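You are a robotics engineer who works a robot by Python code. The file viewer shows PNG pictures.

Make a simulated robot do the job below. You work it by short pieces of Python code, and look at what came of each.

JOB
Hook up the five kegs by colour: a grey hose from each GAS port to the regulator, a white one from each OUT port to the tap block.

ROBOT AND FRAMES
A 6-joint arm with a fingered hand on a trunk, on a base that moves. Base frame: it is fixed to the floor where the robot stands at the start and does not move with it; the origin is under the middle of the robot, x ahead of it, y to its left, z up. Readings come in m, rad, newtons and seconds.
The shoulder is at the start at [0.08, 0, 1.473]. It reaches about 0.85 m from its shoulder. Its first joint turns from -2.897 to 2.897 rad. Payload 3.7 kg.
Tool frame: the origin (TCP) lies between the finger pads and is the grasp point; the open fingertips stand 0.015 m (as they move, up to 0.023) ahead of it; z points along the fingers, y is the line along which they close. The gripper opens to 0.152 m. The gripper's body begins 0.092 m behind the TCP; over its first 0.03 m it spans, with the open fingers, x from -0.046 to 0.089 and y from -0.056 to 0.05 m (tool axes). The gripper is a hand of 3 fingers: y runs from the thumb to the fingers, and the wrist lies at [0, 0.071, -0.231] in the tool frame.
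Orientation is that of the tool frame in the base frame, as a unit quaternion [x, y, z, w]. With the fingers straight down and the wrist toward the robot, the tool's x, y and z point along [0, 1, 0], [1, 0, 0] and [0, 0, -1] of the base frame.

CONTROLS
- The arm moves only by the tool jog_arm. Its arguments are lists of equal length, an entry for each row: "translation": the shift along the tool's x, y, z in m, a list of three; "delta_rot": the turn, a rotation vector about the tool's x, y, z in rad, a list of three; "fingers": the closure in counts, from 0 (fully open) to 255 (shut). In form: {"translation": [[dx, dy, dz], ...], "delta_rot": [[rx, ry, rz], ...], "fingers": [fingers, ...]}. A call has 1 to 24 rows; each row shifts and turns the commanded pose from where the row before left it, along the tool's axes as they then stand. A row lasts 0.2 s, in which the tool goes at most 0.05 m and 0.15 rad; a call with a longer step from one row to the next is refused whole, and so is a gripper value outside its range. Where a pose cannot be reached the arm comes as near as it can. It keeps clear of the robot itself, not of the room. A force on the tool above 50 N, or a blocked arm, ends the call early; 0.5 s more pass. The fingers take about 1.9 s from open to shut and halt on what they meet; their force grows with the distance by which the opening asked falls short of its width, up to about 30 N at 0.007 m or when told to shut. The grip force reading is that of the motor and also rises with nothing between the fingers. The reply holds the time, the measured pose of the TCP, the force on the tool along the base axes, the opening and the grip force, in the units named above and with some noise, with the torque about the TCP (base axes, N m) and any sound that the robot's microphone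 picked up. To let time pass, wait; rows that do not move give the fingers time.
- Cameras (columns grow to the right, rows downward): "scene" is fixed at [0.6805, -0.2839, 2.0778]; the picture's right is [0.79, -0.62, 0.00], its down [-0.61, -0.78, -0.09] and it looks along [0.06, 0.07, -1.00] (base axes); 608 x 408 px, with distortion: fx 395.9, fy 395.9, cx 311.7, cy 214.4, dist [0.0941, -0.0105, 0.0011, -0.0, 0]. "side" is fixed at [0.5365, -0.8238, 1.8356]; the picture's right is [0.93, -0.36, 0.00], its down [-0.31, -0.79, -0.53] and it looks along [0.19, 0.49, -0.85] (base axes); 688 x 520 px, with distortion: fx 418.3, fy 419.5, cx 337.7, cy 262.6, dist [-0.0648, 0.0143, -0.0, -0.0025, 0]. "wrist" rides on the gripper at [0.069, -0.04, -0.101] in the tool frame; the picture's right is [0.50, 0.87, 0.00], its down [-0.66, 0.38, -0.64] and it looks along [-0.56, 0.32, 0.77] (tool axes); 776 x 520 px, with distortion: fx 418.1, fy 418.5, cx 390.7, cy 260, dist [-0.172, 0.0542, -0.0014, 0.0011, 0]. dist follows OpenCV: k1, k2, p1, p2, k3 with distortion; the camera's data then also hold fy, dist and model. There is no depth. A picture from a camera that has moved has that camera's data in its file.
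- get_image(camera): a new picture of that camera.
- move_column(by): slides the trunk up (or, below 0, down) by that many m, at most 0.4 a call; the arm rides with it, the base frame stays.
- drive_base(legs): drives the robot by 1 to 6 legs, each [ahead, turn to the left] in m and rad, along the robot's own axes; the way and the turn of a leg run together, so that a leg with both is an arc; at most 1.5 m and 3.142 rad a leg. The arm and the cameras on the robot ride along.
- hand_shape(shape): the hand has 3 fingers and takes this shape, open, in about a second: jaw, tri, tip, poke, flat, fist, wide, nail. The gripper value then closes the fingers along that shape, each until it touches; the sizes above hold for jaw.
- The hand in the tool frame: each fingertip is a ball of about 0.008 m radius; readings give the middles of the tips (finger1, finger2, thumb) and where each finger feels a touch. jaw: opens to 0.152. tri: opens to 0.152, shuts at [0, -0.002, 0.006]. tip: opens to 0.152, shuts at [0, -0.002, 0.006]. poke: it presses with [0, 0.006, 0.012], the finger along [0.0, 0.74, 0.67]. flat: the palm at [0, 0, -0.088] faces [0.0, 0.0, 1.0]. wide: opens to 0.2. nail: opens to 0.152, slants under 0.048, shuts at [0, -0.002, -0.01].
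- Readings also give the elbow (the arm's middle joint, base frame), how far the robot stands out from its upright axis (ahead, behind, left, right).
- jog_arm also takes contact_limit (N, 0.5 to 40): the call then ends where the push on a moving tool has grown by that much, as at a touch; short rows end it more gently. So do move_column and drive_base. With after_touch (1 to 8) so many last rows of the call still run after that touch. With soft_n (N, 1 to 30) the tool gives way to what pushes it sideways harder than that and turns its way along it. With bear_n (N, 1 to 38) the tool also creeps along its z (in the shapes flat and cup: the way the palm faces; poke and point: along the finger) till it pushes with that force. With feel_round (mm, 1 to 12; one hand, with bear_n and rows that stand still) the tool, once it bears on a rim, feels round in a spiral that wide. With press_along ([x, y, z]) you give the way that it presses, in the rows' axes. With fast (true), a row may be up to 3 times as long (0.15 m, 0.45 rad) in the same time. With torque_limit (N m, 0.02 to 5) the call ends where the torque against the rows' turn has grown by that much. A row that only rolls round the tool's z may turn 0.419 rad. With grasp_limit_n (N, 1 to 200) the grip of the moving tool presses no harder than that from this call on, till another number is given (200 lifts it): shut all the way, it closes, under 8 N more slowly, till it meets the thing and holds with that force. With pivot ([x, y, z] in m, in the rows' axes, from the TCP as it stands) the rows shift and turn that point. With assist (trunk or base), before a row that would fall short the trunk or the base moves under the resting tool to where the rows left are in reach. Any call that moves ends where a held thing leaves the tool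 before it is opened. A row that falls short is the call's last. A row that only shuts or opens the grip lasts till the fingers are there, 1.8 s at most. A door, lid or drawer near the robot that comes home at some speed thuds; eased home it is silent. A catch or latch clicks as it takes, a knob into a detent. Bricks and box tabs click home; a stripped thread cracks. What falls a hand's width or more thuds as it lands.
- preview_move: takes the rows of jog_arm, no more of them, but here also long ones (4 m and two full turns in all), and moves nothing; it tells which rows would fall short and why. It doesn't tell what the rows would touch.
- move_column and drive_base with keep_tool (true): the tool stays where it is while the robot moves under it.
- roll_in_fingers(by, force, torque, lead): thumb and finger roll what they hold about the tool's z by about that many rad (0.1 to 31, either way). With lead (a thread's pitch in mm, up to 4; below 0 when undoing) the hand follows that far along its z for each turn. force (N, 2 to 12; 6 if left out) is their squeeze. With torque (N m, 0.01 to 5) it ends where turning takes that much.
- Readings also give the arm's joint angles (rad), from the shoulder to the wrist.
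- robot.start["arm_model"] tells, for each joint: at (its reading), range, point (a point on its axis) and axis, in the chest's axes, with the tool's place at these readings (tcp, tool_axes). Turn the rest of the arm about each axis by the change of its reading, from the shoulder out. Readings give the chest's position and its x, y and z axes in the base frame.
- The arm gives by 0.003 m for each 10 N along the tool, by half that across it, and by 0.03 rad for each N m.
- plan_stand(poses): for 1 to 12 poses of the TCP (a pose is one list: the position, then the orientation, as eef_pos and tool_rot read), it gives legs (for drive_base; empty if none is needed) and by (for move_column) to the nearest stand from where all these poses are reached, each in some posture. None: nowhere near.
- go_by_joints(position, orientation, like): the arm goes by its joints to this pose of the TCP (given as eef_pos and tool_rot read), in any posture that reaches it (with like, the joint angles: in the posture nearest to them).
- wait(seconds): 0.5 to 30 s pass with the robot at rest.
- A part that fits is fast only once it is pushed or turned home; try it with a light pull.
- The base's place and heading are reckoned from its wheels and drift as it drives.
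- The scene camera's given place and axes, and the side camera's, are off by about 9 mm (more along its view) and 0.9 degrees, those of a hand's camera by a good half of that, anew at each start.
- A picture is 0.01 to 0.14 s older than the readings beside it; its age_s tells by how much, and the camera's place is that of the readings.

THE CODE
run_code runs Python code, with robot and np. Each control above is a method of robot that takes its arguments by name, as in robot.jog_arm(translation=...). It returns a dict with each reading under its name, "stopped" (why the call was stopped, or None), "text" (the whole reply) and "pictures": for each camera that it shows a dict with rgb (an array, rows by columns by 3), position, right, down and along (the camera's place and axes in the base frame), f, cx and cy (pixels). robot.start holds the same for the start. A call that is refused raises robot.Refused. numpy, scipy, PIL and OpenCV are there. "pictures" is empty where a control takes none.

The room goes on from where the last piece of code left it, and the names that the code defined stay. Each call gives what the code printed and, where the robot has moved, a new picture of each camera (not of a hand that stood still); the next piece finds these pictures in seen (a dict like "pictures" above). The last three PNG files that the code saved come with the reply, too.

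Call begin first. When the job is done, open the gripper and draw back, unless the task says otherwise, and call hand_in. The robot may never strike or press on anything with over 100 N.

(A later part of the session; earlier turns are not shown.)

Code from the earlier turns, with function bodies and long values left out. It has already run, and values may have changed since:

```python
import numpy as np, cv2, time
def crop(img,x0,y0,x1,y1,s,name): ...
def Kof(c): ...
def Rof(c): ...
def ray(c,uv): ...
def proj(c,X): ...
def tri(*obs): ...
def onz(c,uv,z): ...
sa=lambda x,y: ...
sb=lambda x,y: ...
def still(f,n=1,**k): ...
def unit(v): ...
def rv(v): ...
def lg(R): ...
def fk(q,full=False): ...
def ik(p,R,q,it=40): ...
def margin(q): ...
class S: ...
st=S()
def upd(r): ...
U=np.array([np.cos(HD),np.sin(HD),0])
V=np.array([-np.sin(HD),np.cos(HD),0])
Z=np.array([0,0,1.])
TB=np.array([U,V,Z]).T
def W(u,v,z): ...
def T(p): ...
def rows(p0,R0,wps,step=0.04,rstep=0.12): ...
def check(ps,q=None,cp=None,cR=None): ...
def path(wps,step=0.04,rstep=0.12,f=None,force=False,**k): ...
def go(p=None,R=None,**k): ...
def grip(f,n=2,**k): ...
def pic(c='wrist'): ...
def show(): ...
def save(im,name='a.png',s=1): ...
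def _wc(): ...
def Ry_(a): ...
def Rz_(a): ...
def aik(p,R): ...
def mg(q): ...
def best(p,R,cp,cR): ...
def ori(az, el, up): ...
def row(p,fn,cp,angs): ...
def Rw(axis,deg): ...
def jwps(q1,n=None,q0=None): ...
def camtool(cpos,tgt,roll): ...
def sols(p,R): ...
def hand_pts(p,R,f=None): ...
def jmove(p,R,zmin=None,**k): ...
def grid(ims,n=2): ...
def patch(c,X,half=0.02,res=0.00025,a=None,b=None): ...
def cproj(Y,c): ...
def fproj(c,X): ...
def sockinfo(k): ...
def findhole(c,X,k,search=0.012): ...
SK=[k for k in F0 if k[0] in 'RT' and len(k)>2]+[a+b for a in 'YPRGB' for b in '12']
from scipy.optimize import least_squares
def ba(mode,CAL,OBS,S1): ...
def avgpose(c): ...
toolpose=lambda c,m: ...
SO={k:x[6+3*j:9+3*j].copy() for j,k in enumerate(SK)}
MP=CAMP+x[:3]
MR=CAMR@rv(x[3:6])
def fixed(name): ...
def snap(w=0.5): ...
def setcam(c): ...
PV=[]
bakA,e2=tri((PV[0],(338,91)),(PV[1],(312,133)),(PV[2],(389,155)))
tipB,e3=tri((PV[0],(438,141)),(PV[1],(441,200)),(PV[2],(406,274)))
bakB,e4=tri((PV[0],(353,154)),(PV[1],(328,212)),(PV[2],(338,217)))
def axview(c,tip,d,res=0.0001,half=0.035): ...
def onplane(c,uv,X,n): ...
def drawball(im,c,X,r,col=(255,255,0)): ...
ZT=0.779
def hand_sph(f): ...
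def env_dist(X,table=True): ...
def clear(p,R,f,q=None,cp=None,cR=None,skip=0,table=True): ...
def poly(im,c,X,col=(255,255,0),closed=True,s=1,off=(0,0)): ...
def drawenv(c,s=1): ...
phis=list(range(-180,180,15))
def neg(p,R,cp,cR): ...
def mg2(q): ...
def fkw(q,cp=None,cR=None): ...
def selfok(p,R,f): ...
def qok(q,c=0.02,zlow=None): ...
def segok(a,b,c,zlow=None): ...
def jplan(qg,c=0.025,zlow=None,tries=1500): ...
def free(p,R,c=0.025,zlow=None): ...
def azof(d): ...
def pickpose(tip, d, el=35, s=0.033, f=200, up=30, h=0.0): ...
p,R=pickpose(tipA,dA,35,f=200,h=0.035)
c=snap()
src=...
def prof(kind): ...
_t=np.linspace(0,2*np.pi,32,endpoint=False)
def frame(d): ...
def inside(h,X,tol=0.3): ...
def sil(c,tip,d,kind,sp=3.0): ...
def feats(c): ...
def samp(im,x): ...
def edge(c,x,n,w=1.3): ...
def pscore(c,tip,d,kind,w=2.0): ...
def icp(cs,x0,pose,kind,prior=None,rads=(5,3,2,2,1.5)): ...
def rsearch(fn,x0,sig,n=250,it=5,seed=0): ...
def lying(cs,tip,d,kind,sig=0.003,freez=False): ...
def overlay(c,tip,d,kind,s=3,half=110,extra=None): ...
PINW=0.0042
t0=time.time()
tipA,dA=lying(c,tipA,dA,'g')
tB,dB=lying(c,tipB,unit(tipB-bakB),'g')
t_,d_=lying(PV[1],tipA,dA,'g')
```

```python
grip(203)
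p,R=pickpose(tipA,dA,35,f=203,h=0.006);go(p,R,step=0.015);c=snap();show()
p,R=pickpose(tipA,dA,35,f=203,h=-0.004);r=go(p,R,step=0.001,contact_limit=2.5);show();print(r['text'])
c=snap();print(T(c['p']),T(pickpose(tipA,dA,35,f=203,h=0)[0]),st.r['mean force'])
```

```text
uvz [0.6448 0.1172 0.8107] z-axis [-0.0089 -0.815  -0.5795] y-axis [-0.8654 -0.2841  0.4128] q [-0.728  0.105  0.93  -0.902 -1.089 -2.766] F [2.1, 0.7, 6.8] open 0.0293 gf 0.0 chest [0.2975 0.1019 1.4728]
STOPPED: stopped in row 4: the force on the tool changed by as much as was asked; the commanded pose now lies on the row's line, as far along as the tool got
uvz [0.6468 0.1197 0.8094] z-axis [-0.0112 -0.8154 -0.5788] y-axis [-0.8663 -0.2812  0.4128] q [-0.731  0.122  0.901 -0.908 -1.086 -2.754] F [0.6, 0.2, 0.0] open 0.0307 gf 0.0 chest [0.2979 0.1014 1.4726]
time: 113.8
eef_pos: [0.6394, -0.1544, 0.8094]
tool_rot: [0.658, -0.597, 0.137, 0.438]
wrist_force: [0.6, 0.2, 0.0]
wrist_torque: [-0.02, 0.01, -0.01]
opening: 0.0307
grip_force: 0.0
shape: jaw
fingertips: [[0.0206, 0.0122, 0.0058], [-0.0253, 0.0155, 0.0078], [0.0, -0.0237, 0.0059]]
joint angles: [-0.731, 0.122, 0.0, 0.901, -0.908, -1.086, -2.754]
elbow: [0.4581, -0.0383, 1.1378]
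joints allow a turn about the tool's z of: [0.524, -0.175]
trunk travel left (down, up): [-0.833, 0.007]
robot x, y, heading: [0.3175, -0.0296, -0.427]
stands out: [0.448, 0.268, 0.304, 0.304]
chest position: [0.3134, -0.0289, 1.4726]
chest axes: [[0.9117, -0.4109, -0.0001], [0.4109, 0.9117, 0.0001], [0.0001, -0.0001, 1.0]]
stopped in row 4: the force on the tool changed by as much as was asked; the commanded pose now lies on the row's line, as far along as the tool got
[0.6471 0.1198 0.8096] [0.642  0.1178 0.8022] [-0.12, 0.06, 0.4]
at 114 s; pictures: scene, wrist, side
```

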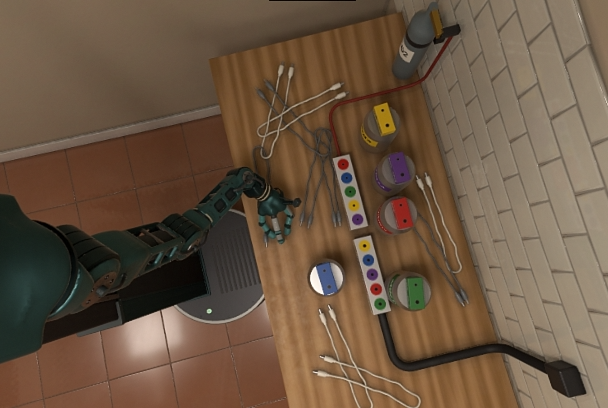

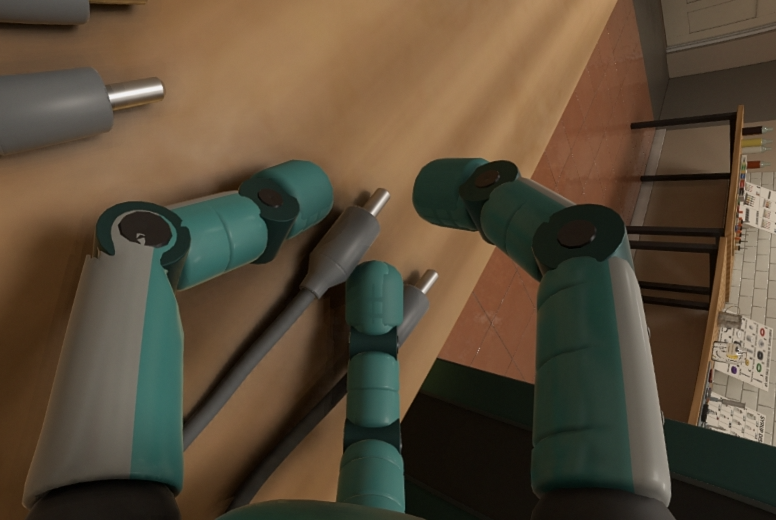

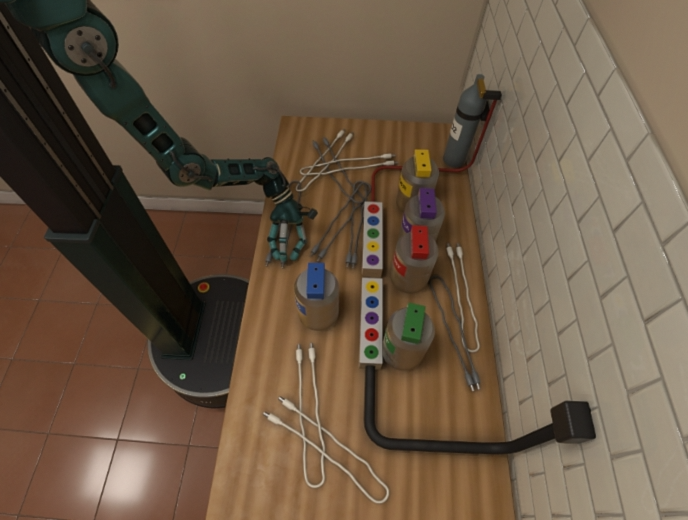

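```python
go(st.p+0.02*Z,step=0.01);grip(150);c=snap()
tipA,dA=lying(c,tipA,dA,'g');tB,dB=lying(c,tB,dB,'g')
save(grid([overlay(c,tipA,dA,'g'),overlay(c,tB,dB,'g')]))
print(st.r['fingertips'])
```

```text
lying fit score 0.45 rms 0.49 n 122 tip [0.639  0.0867 0.787 ] az -89.7 el -0.0 moved [-2.5 -0.3 -0. ]
lying fit score 0.23 rms 0.36 n 34 tip [0.5873 0.089  0.787 ] az -102.8 el 0.0 moved [-7.4 -1.   0. ]
[[0.0344, 0.0199, 0.0067], [-0.0336, 0.0198, 0.0057], [-0.0002, -0.0392, 0.0058]]
at 117 s; pictures: scene, wrist, side, a.png
```

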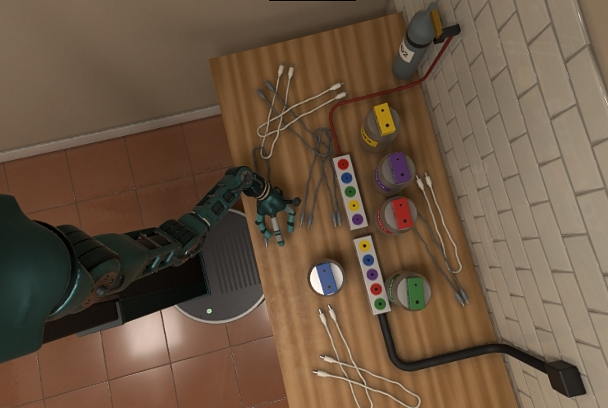

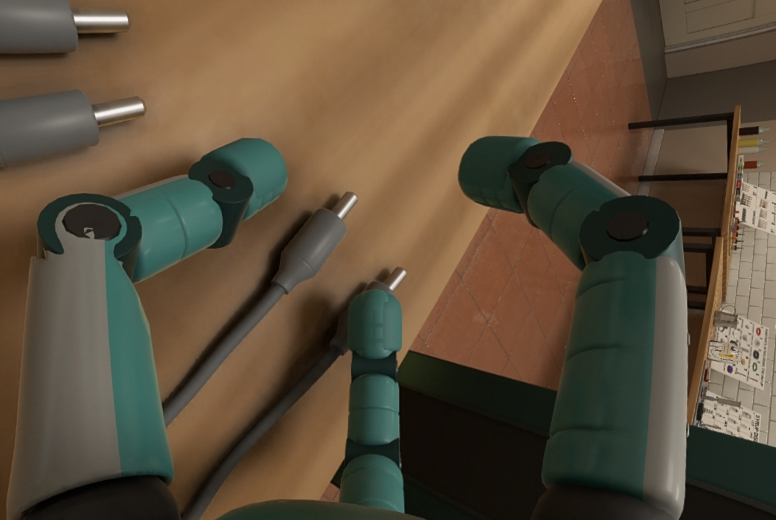

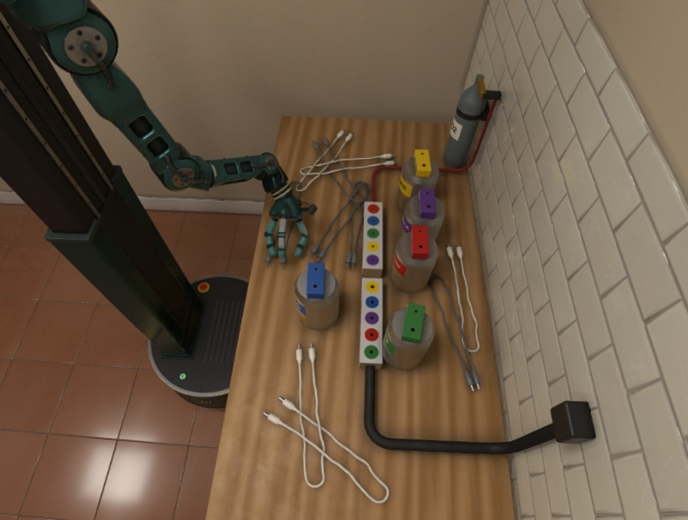

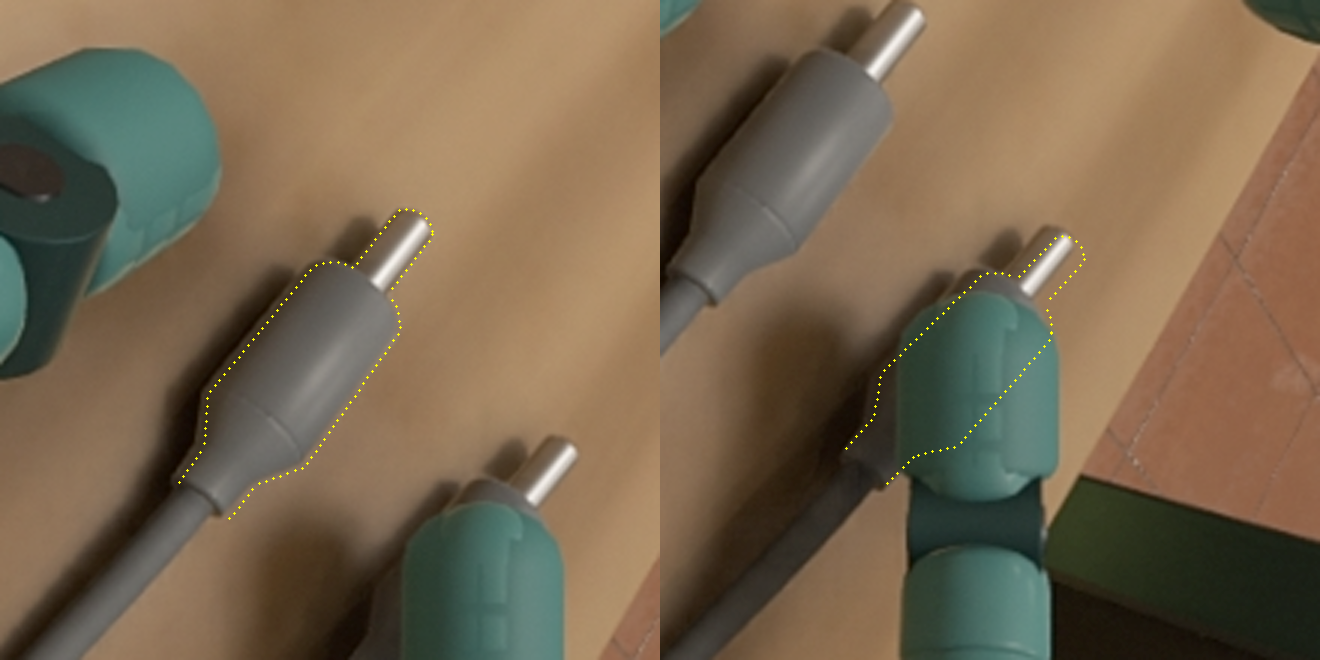

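```python
tipA=W(0.6412,0.087,0.787)
grip(203);p,R=pickpose(tipA,dA,35,f=203,h=0.016);go(p,R,step=0.01);c=snap();show();print(T(p),st.r['fingertips'])
go(p,R);c=snap();show()
r=go(st.p-0.02*Z,step=0.001,contact_limit=2.0);show();print(r['text'])
c=snap();print(T(c['p']),T(pickpose(tipA,dA,35,f=203,h=0)[0]),st.r['mean force'])
t_,d_=lying(c,tipA,dA,'g');save(overlay(c,t_,d_,'g'))
```

```text
uvz [0.6407 0.118  0.8195] z-axis [ 0.0067 -0.8195 -0.5731] y-axis [-0.8653 -0.292   0.4074] q [-0.75   0.07   1.009 -0.895 -1.126 -2.794] F [0.2, 0.5, 0.3] open 0.0315 gf 0.1 chest [0.2978 0.1015 1.4728]
[0.641  0.1177 0.8182] [[0.0196, 0.0117, 0.0058], [-0.0213, 0.0119, 0.0055], [0.0004, -0.0238, 0.006]]
uvz [0.6416 0.1179 0.8172] z-axis [ 0.0021 -0.8182 -0.575 ] y-axis [-0.8616 -0.2933  0.4142] q [-0.744  0.075  0.997 -0.89  -1.117 -2.8  ] F [-0.2, -0.6, 0.0] open 0.0315 gf 0.1 chest [0.2978 0.1015 1.4728]
STOPPED: stopped in row 9: the force on the tool changed by as much as was asked; the commanded pose now lies on the row's line, as far along as the tool got
uvz [0.641  0.1191 0.8115] z-axis [ 0.002  -0.8186 -0.5743] y-axis [-0.8633 -0.2913  0.4121] q [-0.745  0.093  0.948 -0.901 -1.098 -2.772] F [0.1, -0.2, 0.3] open 0.0309 gf 0.0 chest [0.2979 0.1016 1.4728]
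time: 123.1
eef_pos: [0.6339, -0.1526, 0.8115]
tool_rot: [0.661, -0.592, 0.142, 0.439]
wrist_force: [0.1, -0.2, 0.3]
wrist_torque: [0.03, 0.05, -0.05]
opening: 0.0309
grip_force: 0.0
shape: jaw
fingertips: [[0.0196, 0.0117, 0.0058], [-0.0205, 0.0122, 0.0061], [0.0004, -0.0238, 0.006]]
touch: [-, [-0.041, 0.021, -0.0026], -]
joint angles: [-0.745, 0.093, 0.0, 0.948, -0.901, -1.098, -2.772]
elbow: [0.4473, -0.0412, 1.1372]
joints allow a turn about the tool's z of: [0.524, -0.175]
trunk travel left (down, up): [-0.833, 0.007]
robot x, y, heading: [0.3176, -0.0296, -0.427]
stands out: [0.441, 0.268, 0.304, 0.304]
chest position: [0.3134, -0.0287, 1.4728]
chest axes: [[0.9117, -0.4108, 0.0], [0.4108, 0.9117, 0.0], [0.0, 0.0, 1.0]]
stopped in row 9: the force on the tool changed by as much as was asked; the commanded pose now lies on the row's line, as far along as the tool got
[0.6414 0.1176 0.8118] [0.641  0.1177 0.8022] [0.32, 0.04, 1.32]
lying fit score 0.34 rms 0.38 n 94 tip [0.6403 0.0869 0.787 ] az -89.2 el -0.0 moved [-0.9 -0.1 -0. ]
at 124 s; pictures: scene, wrist, side, a.png
```

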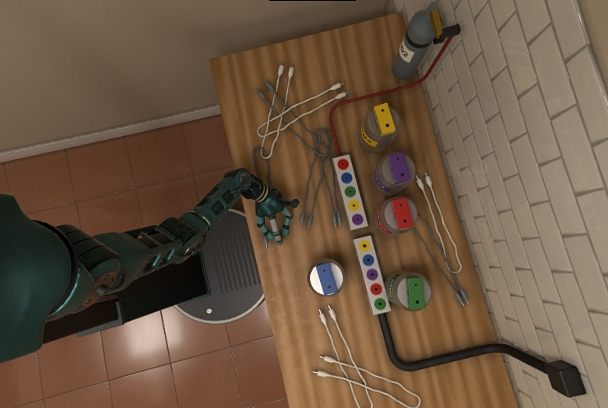

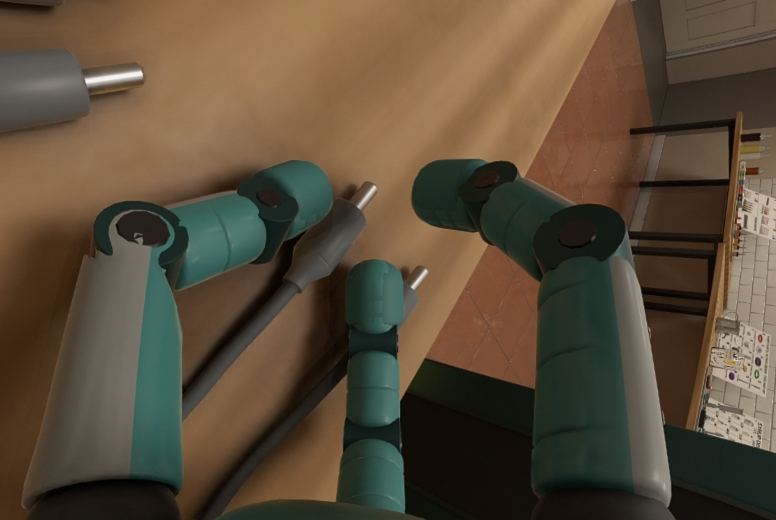

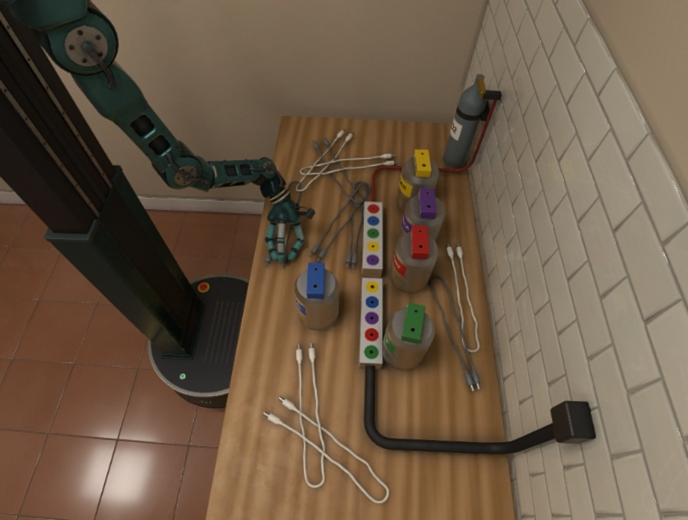

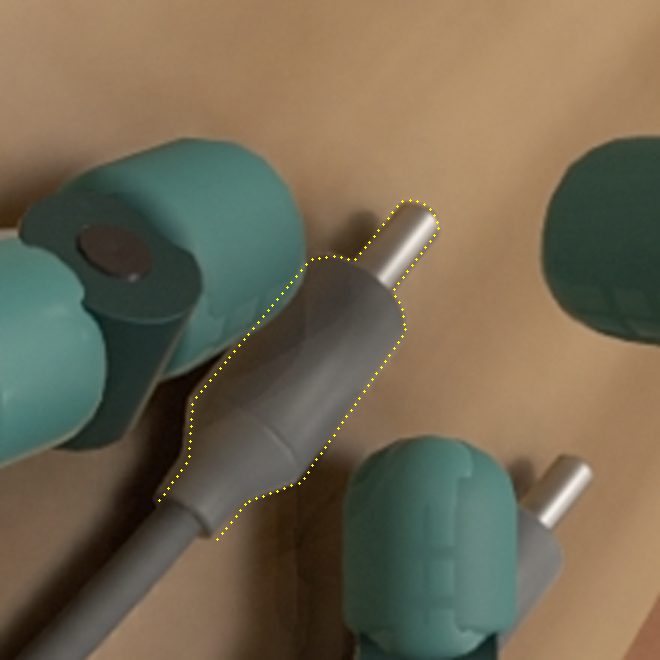

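```python
p0=st.p.copy();R=st.R.copy()
r=path([(p0+0.005*U-0.001*Z,R),(p0+0.010*U-0.004*Z,R),(p0+0.02*U-0.005*Z,R),(p0+0.016*U-0.005*Z,R)],step=0.002,contact_limit=4);show();print(r.get('touch'))
r=go(st.p-0.012*Z,step=0.001,contact_limit=2.0);show();print(r.get('touch'))
c=snap();print(T(c['p']),st.r['mean force'],st.r.get('touch'))
t_,d_=lying(c,tipA+0.014*U,dA,'g',sig=0.005);save(overlay(c,t_,d_,'g'))
print(T(pickpose(t_,d_,35,f=203,h=0)[0]))
```

```text
uvz [0.6558 0.1174 0.8057] z-axis [ 0.002  -0.8186 -0.5743] y-axis [-0.8633 -0.2913  0.4121] q [-0.707  0.148  0.845 -0.932 -1.044 -2.751] F [0.8, -0.5, 0.7] open 0.0307 gf 0.1 chest [0.2978 0.1017 1.4728]
None
STOPPED: stopped in row 7: the force on the tool changed by as much as was asked; the commanded pose now lies on the row's line, as far along as the tool got
uvz [0.6559 0.1193 0.8036] z-axis [ 0.0016 -0.8183 -0.5748] y-axis [-0.8616 -0.2929  0.4145] q [-0.707  0.162  0.808 -0.942 -1.03  -2.728] F [-0.7, 0.8, -0.1] open 0.0307 gf 0.0 chest [0.2978 0.1017 1.4728]
[None, None, [-0.0052, -0.0244, 0.0154]]
[0.6571 0.1181 0.8032] [-0.18, 0.39, 0.75] [None, None, [-0.0045, -0.0245, 0.0161]]
lying fit score 0.28 rms 0.35 n 85 tip [0.6571 0.0865 0.787 ] az -83.9 el -0.0 moved [ 1.9 -0.5 -0. ]
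[0.6538 0.1171 0.8022]
at 129 s; pictures: scene, wrist, side, a.png
```

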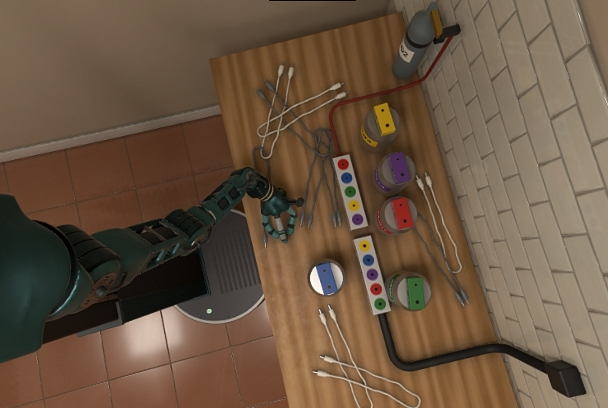

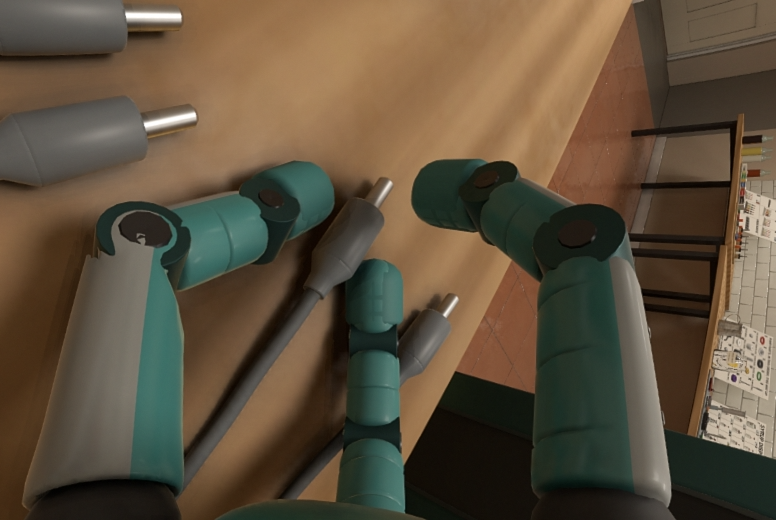

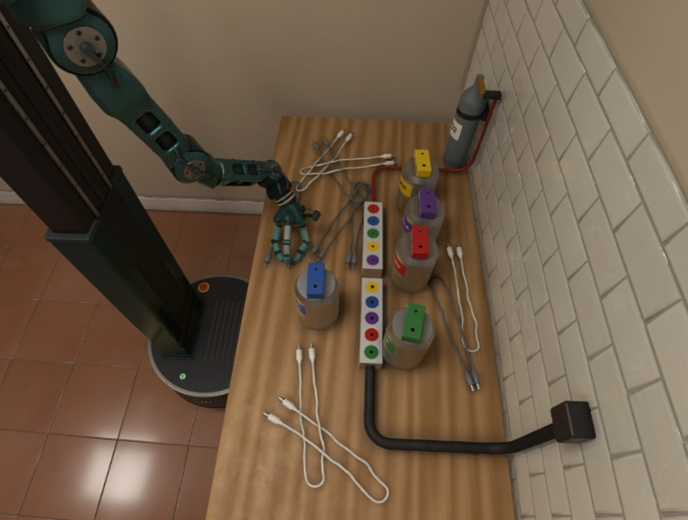

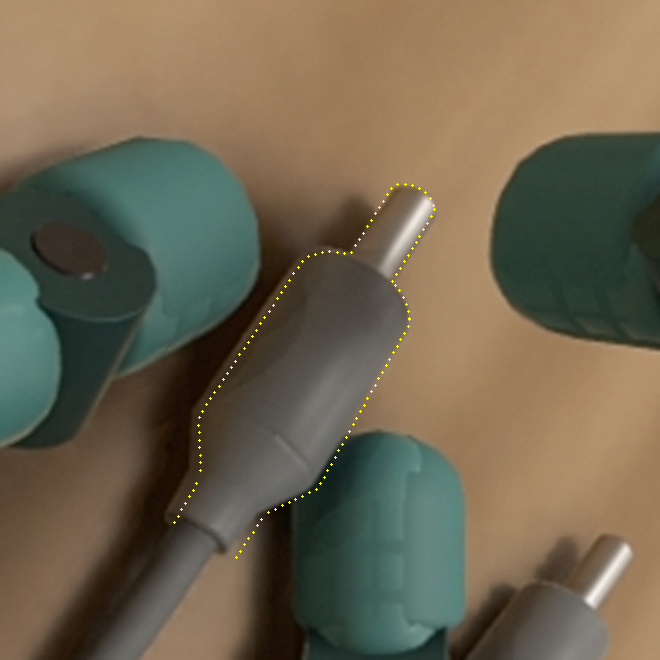

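```python
grip(214);r=go(st.p-0.004*Z,step=0.0007,contact_limit=2.0);show();print(r.get('touch'),r['fingertips'])
r=grip(255,3,grasp_limit_n=10);print(r['text'])
c1_=snap()
r=go(st.p+0.012*Z,step=0.002);c2_=snap();print(st.r['text'])
save(grid([cv2.resize(c['rgb'][120:380,230:530],None,fx=2.4,fy=2.4,interpolation=cv2.INTER_CUBIC) for c in (c1_,c2_)]))
```

```text
STOPPED: stopped in row 5: the force on the tool changed by as much as was asked; the commanded pose now lies on the row's line, as far along as the tool got
uvz [0.6583 0.1187 0.8012] z-axis [ 0.0016 -0.8183 -0.5748] y-axis [-0.8616 -0.2929  0.4145] q [-0.707  0.169  0.791 -0.949 -1.025 -2.717] F [1.1, -0.5, 1.4] open 0.0242 gf 0.1 chest [0.2976 0.1017 1.4728]
[None, None, [-0.0054, -0.0224, 0.0156]] [[0.0179, 0.0099, 0.0058], [-0.0178, 0.01, 0.0055], [-0.0003, -0.0204, 0.0069]]
time: 133.2
eef_pos: [0.6494, -0.1604, 0.8009]
tool_rot: [0.661, -0.591, 0.141, 0.44]
wrist_force: [0.3, -0.4, 1.3]
mean force: [-0.06, 0.2, 0.43]
wrist_torque: [-0.03, 0.0, -0.01]
opening: 0.0111
grip_force: 7.4
shape: jaw
fingertips: [[0.0056, 0.003, 0.0051], [-0.0156, 0.0085, 0.0066], [-0.0003, -0.0157, 0.0064]]
touch: [[0.0003, 0.002, 0.0119], [-0.0127, 0.0028, 0.0059], [-0.004, -0.0103, 0.0068]]
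joint angles: [-0.707, 0.169, 0.0, 0.789, -0.948, -1.023, -2.717]
elbow: [0.4715, -0.0356, 1.1413]
joints allow a turn about the tool's z of: [0.349, -0.175]
trunk travel left (down, up): [-0.833, 0.007]
robot x, y, heading: [0.3176, -0.0296, -0.427]
stands out: [0.457, 0.268, 0.304, 0.304]
chest position: [0.3133, -0.0287, 1.4728]
chest axes: [[0.9117, -0.4108, 0.0], [0.4108, 0.9117, 0.0], [0.0, 0.0, 1.0]]
time: 136.2
eef_pos: [0.6481, -0.1601, 0.8135]
tool_rot: [0.662, -0.591, 0.14, 0.439]
wrist_force: [0.2, 0.6, 0.1]
mean force: [0.42, 0.5, 0.05]
wrist_torque: [-0.04, -0.01, 0.01]
opening: 0.0109
grip_force: 6.8
shape: jaw
fingertips: [[0.0025, 0.0005, 0.0038], [-0.0122, 0.0069, 0.0058], [-0.0006, -0.0124, 0.005]]
touch: [-, [-0.0107, 0.0013, 0.0101], [-0.0014, -0.0078, 0.0053]]
joint angles: [-0.707, 0.129, 0.0, 0.906, -0.913, -1.07, -2.789]
elbow: [0.4597, -0.0385, 1.1428]
trunk travel left (down, up): [-0.833, 0.007]
robot x, y, heading: [0.3176, -0.0296, -0.427]
stands out: [0.457, 0.268, 0.304, 0.304]
chest position: [0.3134, -0.0287, 1.4728]
chest axes: [[0.9117, -0.4108, 0.0], [0.4108, 0.9117, -0.0001], [0.0, 0.0, 1.0]]
at 136 s; pictures: scene, wrist, side, a.png
```

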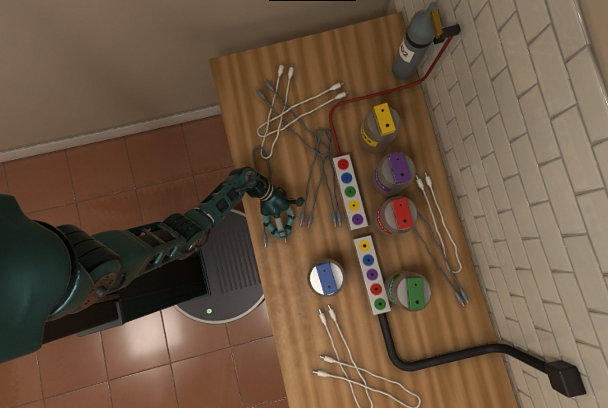

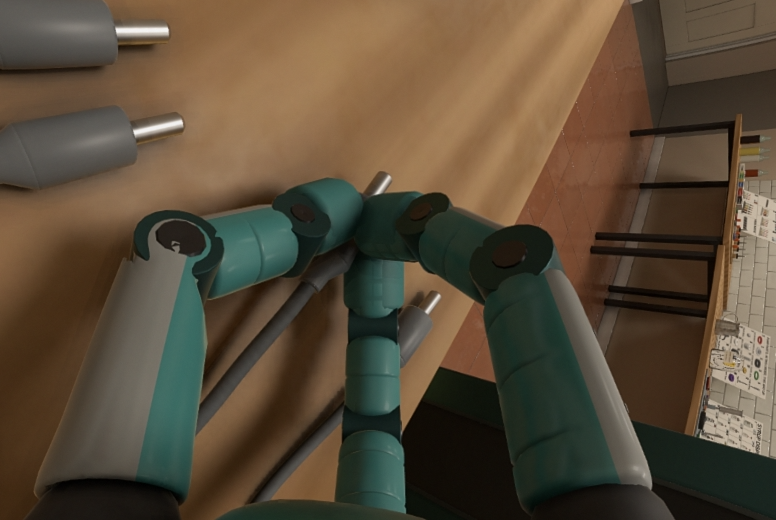

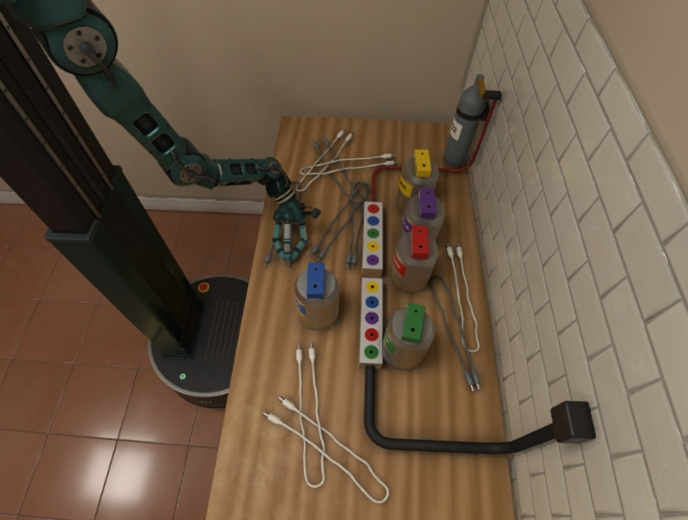

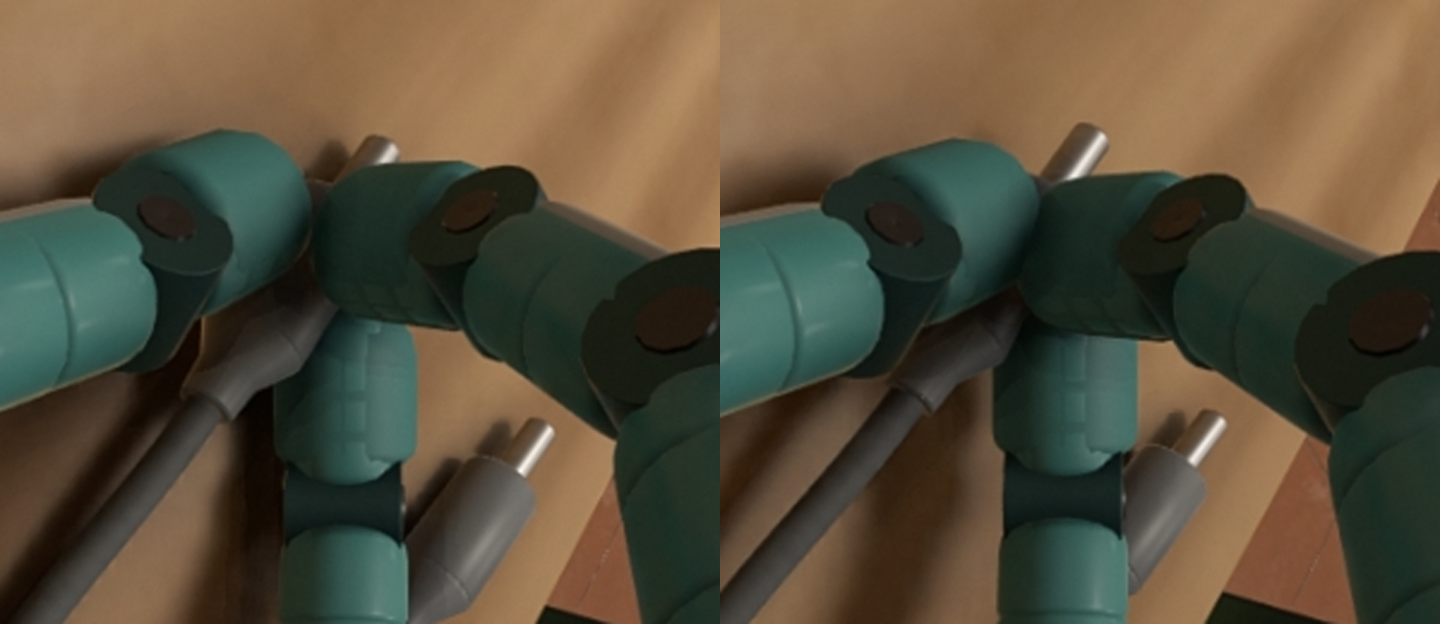

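```python
r=go(st.p-0.012*Z,step=0.002,contact_limit=2.0);show()
grip(200,grasp_limit_n=200);go(st.p+0.002*Z);c=snap()
tipA,dA=lying(c,t_,d_,'g',sig=0.003)
p,R=pickpose(tipA,dA,28,s=0.035,f=200,h=0.004);print(neg(p,R,st.cp,st.cR),clear(p,R,200,skip=1))
save(overlay(c,tipA,dA,'g'))
```

```text
STOPPED: stopped in row 7: the force on the tool changed by as much as was asked; the commanded pose now lies on the row's line, as far along as the tool got
uvz [0.6564 0.1195 0.8031] z-axis [ 0.0039 -0.8176 -0.5758] y-axis [-0.8622 -0.2944  0.4123] q [-0.707  0.162  0.808 -0.942 -1.031 -2.73 ] F [0.3, 0.4, 2.2] open 0.0098 gf 7.8 chest [0.2978 0.1015 1.4728]
lying fit score 0.26 rms 0.30 n 93 tip [0.6585 0.0851 0.787 ] az -85.8 el 0.0 moved [ 1.4 -1.4  0. ]
[-0.7808  0.2482  0.5708 -1.0743 -1.0459 -2.6137] (np.float64(0.010262318833387057), 'table', 5)
at 141 s; pictures: scene, wrist, side, a.png
```

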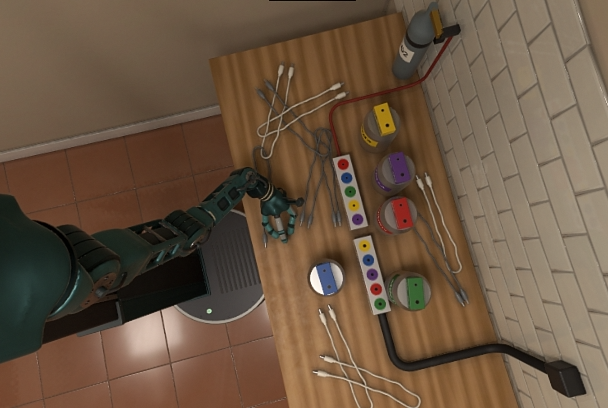

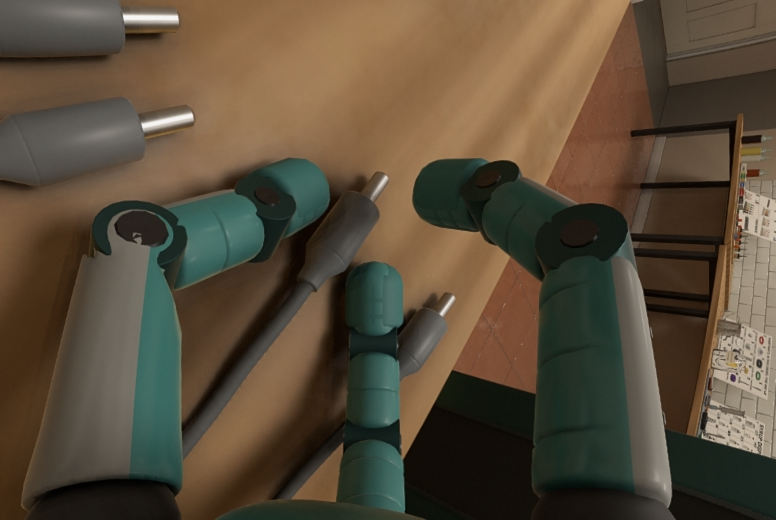

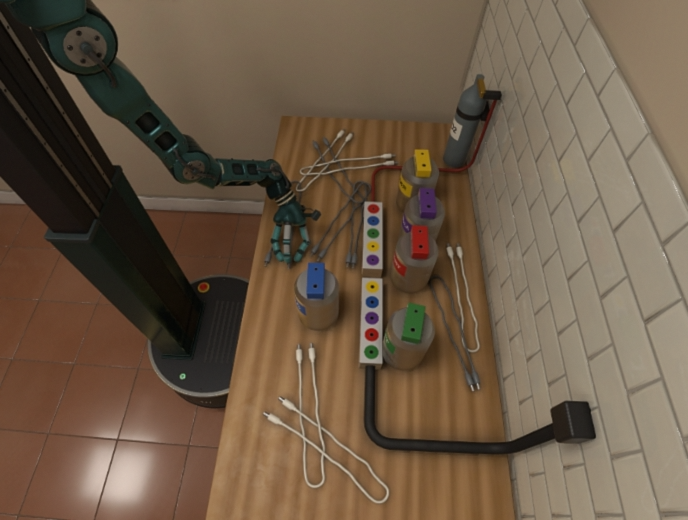

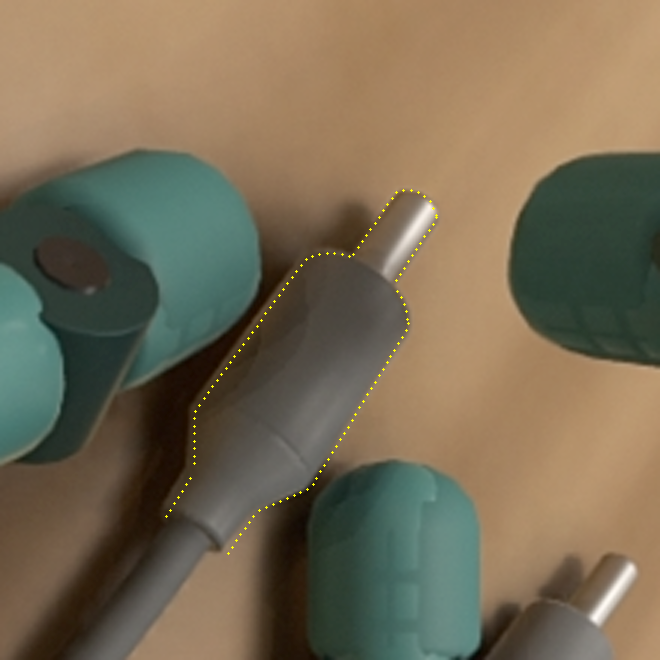

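```python
def tf():
    r=st.r;t=np.array(r['fingertips']);print('  f',st.f,'r',np.round(np.hypot(t[:,0],t[:,1])*1000,1),'z',np.round(t[:,2]*1000,1),'open',r['opening'],'gf',r['grip_force'],'touch',r.get('touch'),'F',T(r.get('mean force',r['wrist_force'])).round(1))
go(p,R,step=0.003,rstep=0.03,contact_limit=4);show()
grip(214);r=go(st.p-0.010*Z,step=0.0007,contact_limit=3.0);show();tf()
grip(224);tf()
r=go(st.p-0.003*Z,step=0.0007,contact_limit=3.0);show();tf()
grip(231);tf()
c1_=snap()
r=go(st.p+0.012*Z,step=0.002);c2_=snap();tf()
zoom=lambda c:cv2.resize(c['rgb'][120:380,230:530],None,fx=2.4,fy=2.4,interpolation=cv2.INTER_CUBIC)
save(grid([zoom(c) for c in (c1_,c2_)]))
```

```text
uvz [0.6567 0.1189 0.8067] z-axis [ 0.0673 -0.8835 -0.4635] y-axis [-0.8472 -0.296   0.4411] q [-0.784  0.264  0.536 -1.089 -1.044 -2.592] F [-0.5, 0.2, 0.1] open 0.032 gf 0.0 chest [0.2981 0.1019 1.4728]
STOPPED: stopped in row 10: the force on the tool changed by as much as was asked; the commanded pose now lies on the row's line, as far along as the tool got
uvz [0.6549 0.121  0.8018] z-axis [ 0.0657 -0.8834 -0.464 ] y-axis [-0.8468 -0.2954  0.4424] q [-0.785  0.312  0.417 -1.124 -1.012 -2.519] F [0.1, 0.6, 1.5] open 0.0239 gf 0.1 chest [0.2977 0.1017 1.4728]
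  f 214 r [20.1 20.9 20.7] z [6.  6.7 6.6] open 0.0239 gf 0.1 touch [None, [-0.0386, 0.0146, -0.0044], None] F [-0.2  0.6  1.5]
  f 224 r [ 8.8 14.6 16.1] z [2.2 4.1 5.2] open 0.0191 gf 3.2 touch [None, [-0.0108, 0.0007, 0.0054], [-0.0049, -0.0118, 0.0059]] F [-0.1  0.4  0.8]
STOPPED: stopped in row 4: the force on the tool changed by as much as was asked; the commanded pose now lies on the row's line, as far along as the tool got
uvz [0.655  0.1213 0.8018] z-axis [ 0.0656 -0.8827 -0.4654] y-axis [-0.8494 -0.2942  0.4381] q [-0.787  0.319  0.4   -1.131 -1.009 -2.505] F [-0.3, 0.0, 2.9] open 0.0172 gf 3.6 chest [0.2975 0.1015 1.4728]
  f 224 r [13.  15.1 15.3] z [4.5 5.1 5. ] open 0.0172 gf 3.6 touch [None, [-0.0121, 0.0015, 0.006], [-0.004, -0.0115, 0.007]] F [-0.3 -0.1  2.9]
  f 231 r [ 1.9 13.7 13.3] z [0.3 4.9 5. ] open 0.0155 gf 6.7 touch [None, [-0.0112, 0.0011, 0.0058], [-0.0043, -0.0112, 0.0054]] F [0.  0.1 2.9]
  f 231 r [10.9 15.3 14.7] z [3.3 5.8 4.7] open 0.0158 gf 3.5 touch [None, [-0.0125, 0.0012, 0.007], [-0.0049, -0.0105, 0.0067]] F [ 0.1 -0.1 -0.3]
at 152 s; pictures: scene, wrist, side, a.png
```

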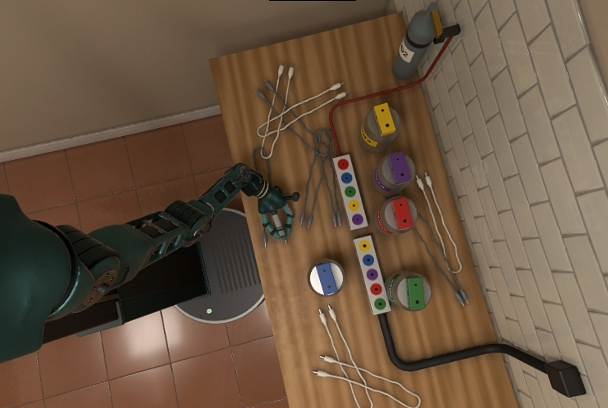

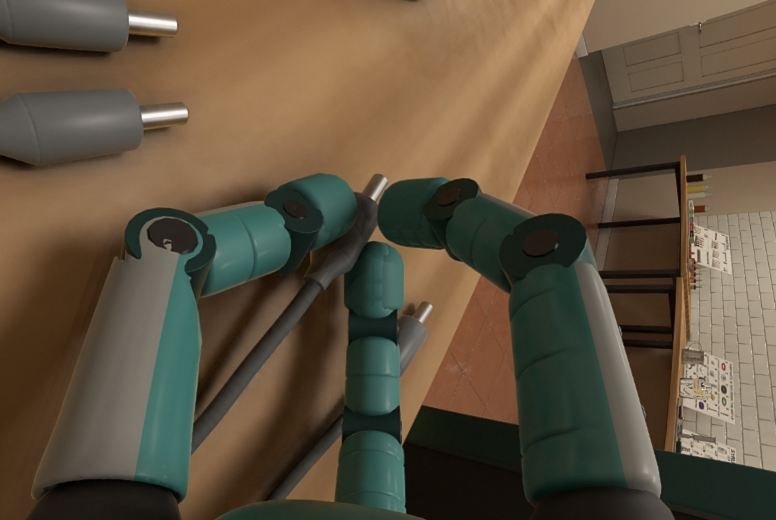

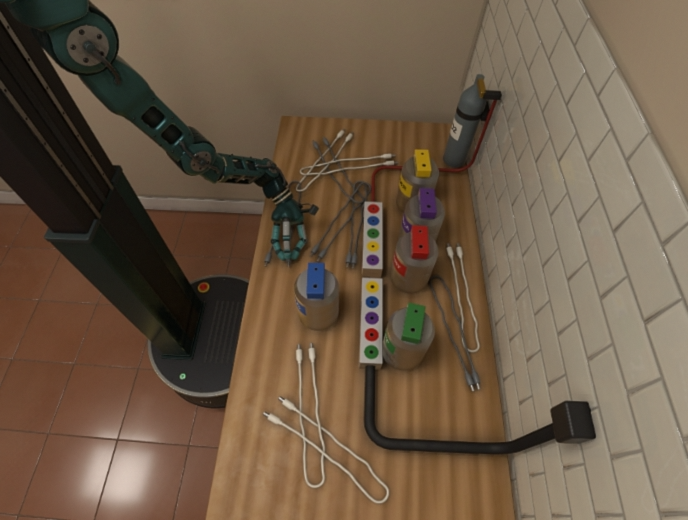

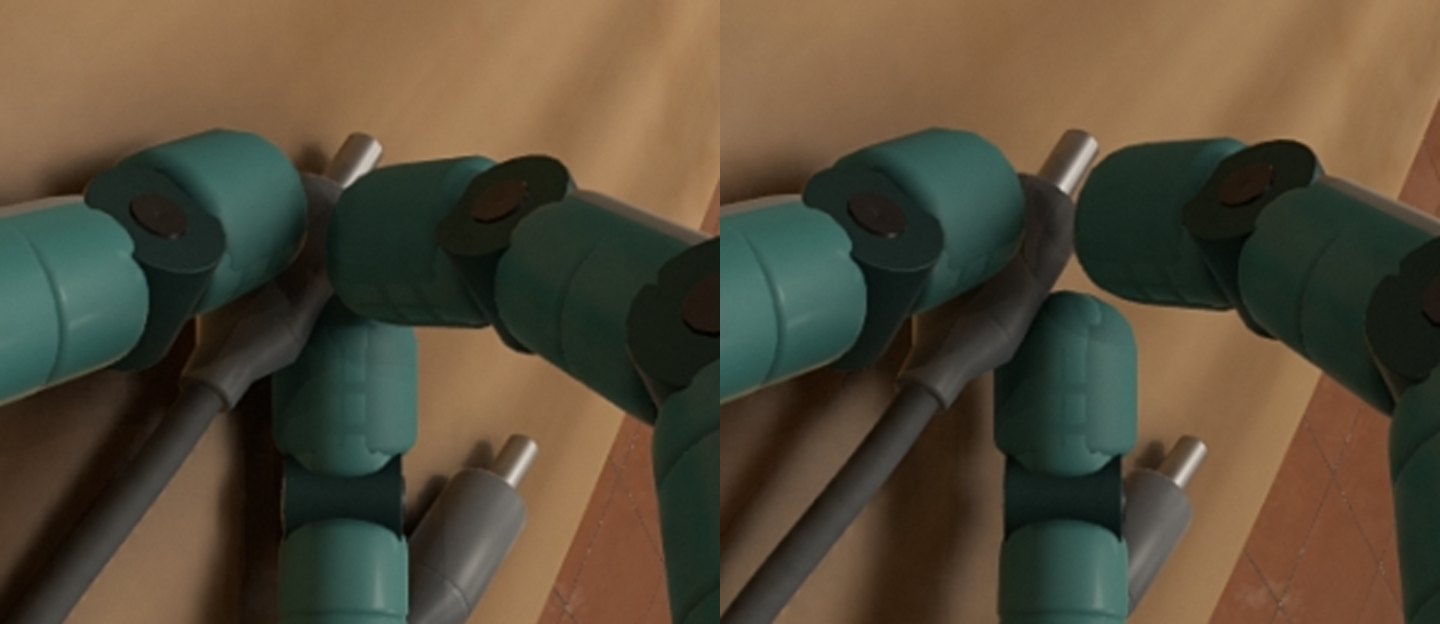

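```python
src=r'''
def toolcam(c):
    k=dict(c);k['position']=MP;k['right'],k['down'],k['along']=MR.T;k.pop('pn',None);feats(k);return k
def held(c,kind,up=30,x0=None,sig=None,lat=None,quiet=False):
    k=toolcam(c);a=np.radians(up);e1=np.array([np.cos(a),np.sin(a),0]);e2=np.array([-np.sin(a),np.cos(a),0]);ez=np.array([0,0,1.])
    if lat is None:
        t=c['tips'];j=np.argsort(t@e1)[:2];lat=float((t[j]@e2).mean())
    def pose(x,c=None):
        d=unit(ez+np.tan(x[2])*e1+np.tan(x[3])*e2);return x[0]*e1+x[1]*e2+0.006*ez+x[4]*d,d
    x0=np.array([-0.008,lat,0.5,0,0.033] if x0 is None else x0);x0[1]=lat
    x,v=rsearch(lambda x:pscore(k,*pose(x),kind),x0,sig or [0.003,0.0003,0.2,0.1,0.003],n=400,it=5)
    x,e,n=icp([k],x,pose,kind,lambda x:np.array([(x[1]-lat)/0.0002]),rads=(3,2,2,1.5,1.5))
    tip,d=pose(x)
    if not quiet: print('held: score %.2f rms %.2f n %d  off %.1f lat %.1f tilt %.1f side %.1f s %.1f'%(v,e,n,x[0]*1e3,x[1]*1e3,np.degrees(x[2]),np.degrees(x[3]),x[4]*1e3),'tip',tip)
    return dict(x=x,tip=tip,d=d,k=k,kind=kind,v=v,e=e,n=n)
def hov(h,**k): return overlay(h['k'],h['tip'],h['d'],h['kind'],**k)
'''
exec(src);open('lib5.py','a').write(src)
h1=held(c1_,'g');h2=held(c2_,'g');save(grid([hov(h1),hov(h2)]))
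```

```text
held: score 0.35 rms 0.41 n 39  off -12.8 lat -0.3 tilt 10.3 side 9.5 s 32.6 tip [-0.0086  0.0008  0.0377]
held: score 0.39 rms 0.47 n 51  off -14.3 lat 0.5 tilt 23.2 side 7.0 s 34.8 tip [-0.0028  0.0035  0.0378]
at 152 s; pictures: a.png
```

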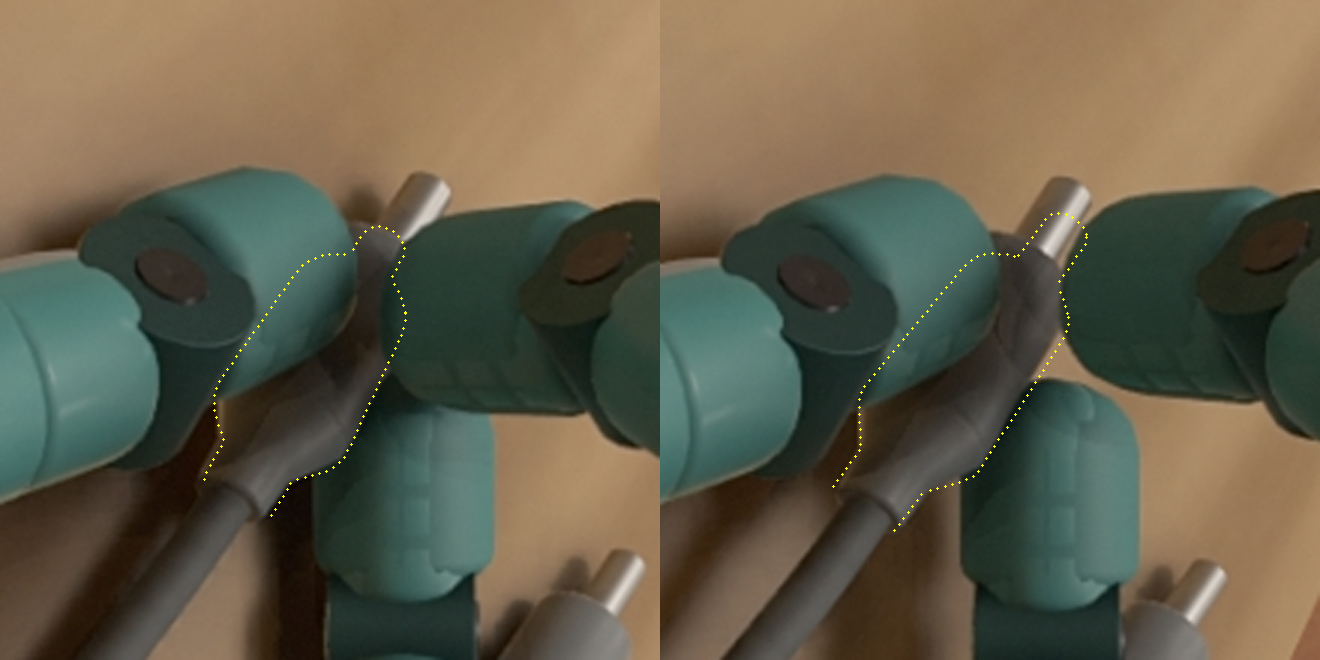

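```python
ims=[]
p0=st.p.copy()
for dz,el,az in ((0.02,40,-100),(0.035,55,-115)):
    go(p0+dz*Z+0.01*V,ori(az,el,30),step=0.005,rstep=0.05);c=snap();tf();ims.append(zoom(c))
save(grid(ims))
s=fixed('side');m=fproj(s,st.p).astype(int);save(s['rgb'][m[1]-70:m[1]+50,m[0]-60:m[0]+60],'b.png',6)
```

```text
f 231 r [10.9 14.  14.7] z [3.3 5.9 4.7] open 0.0159 gf 3.1 touch [None, [-0.0114, 0.001, 0.0073], [-0.0043, -0.0109, 0.0071]] F [-0.   0.2 -0.1]
  f 231 r [10.9 13.5 13.4] z [3.3 5.8 4.8] open 0.0153 gf 3.0 touch [None, [-0.0102, 0.0013, 0.0074], [-0.0042, -0.0097, 0.0078]] F [-0.3  0.1 -0.4]
at 157 s; pictures: scene, wrist, side, a.png, b.png
```

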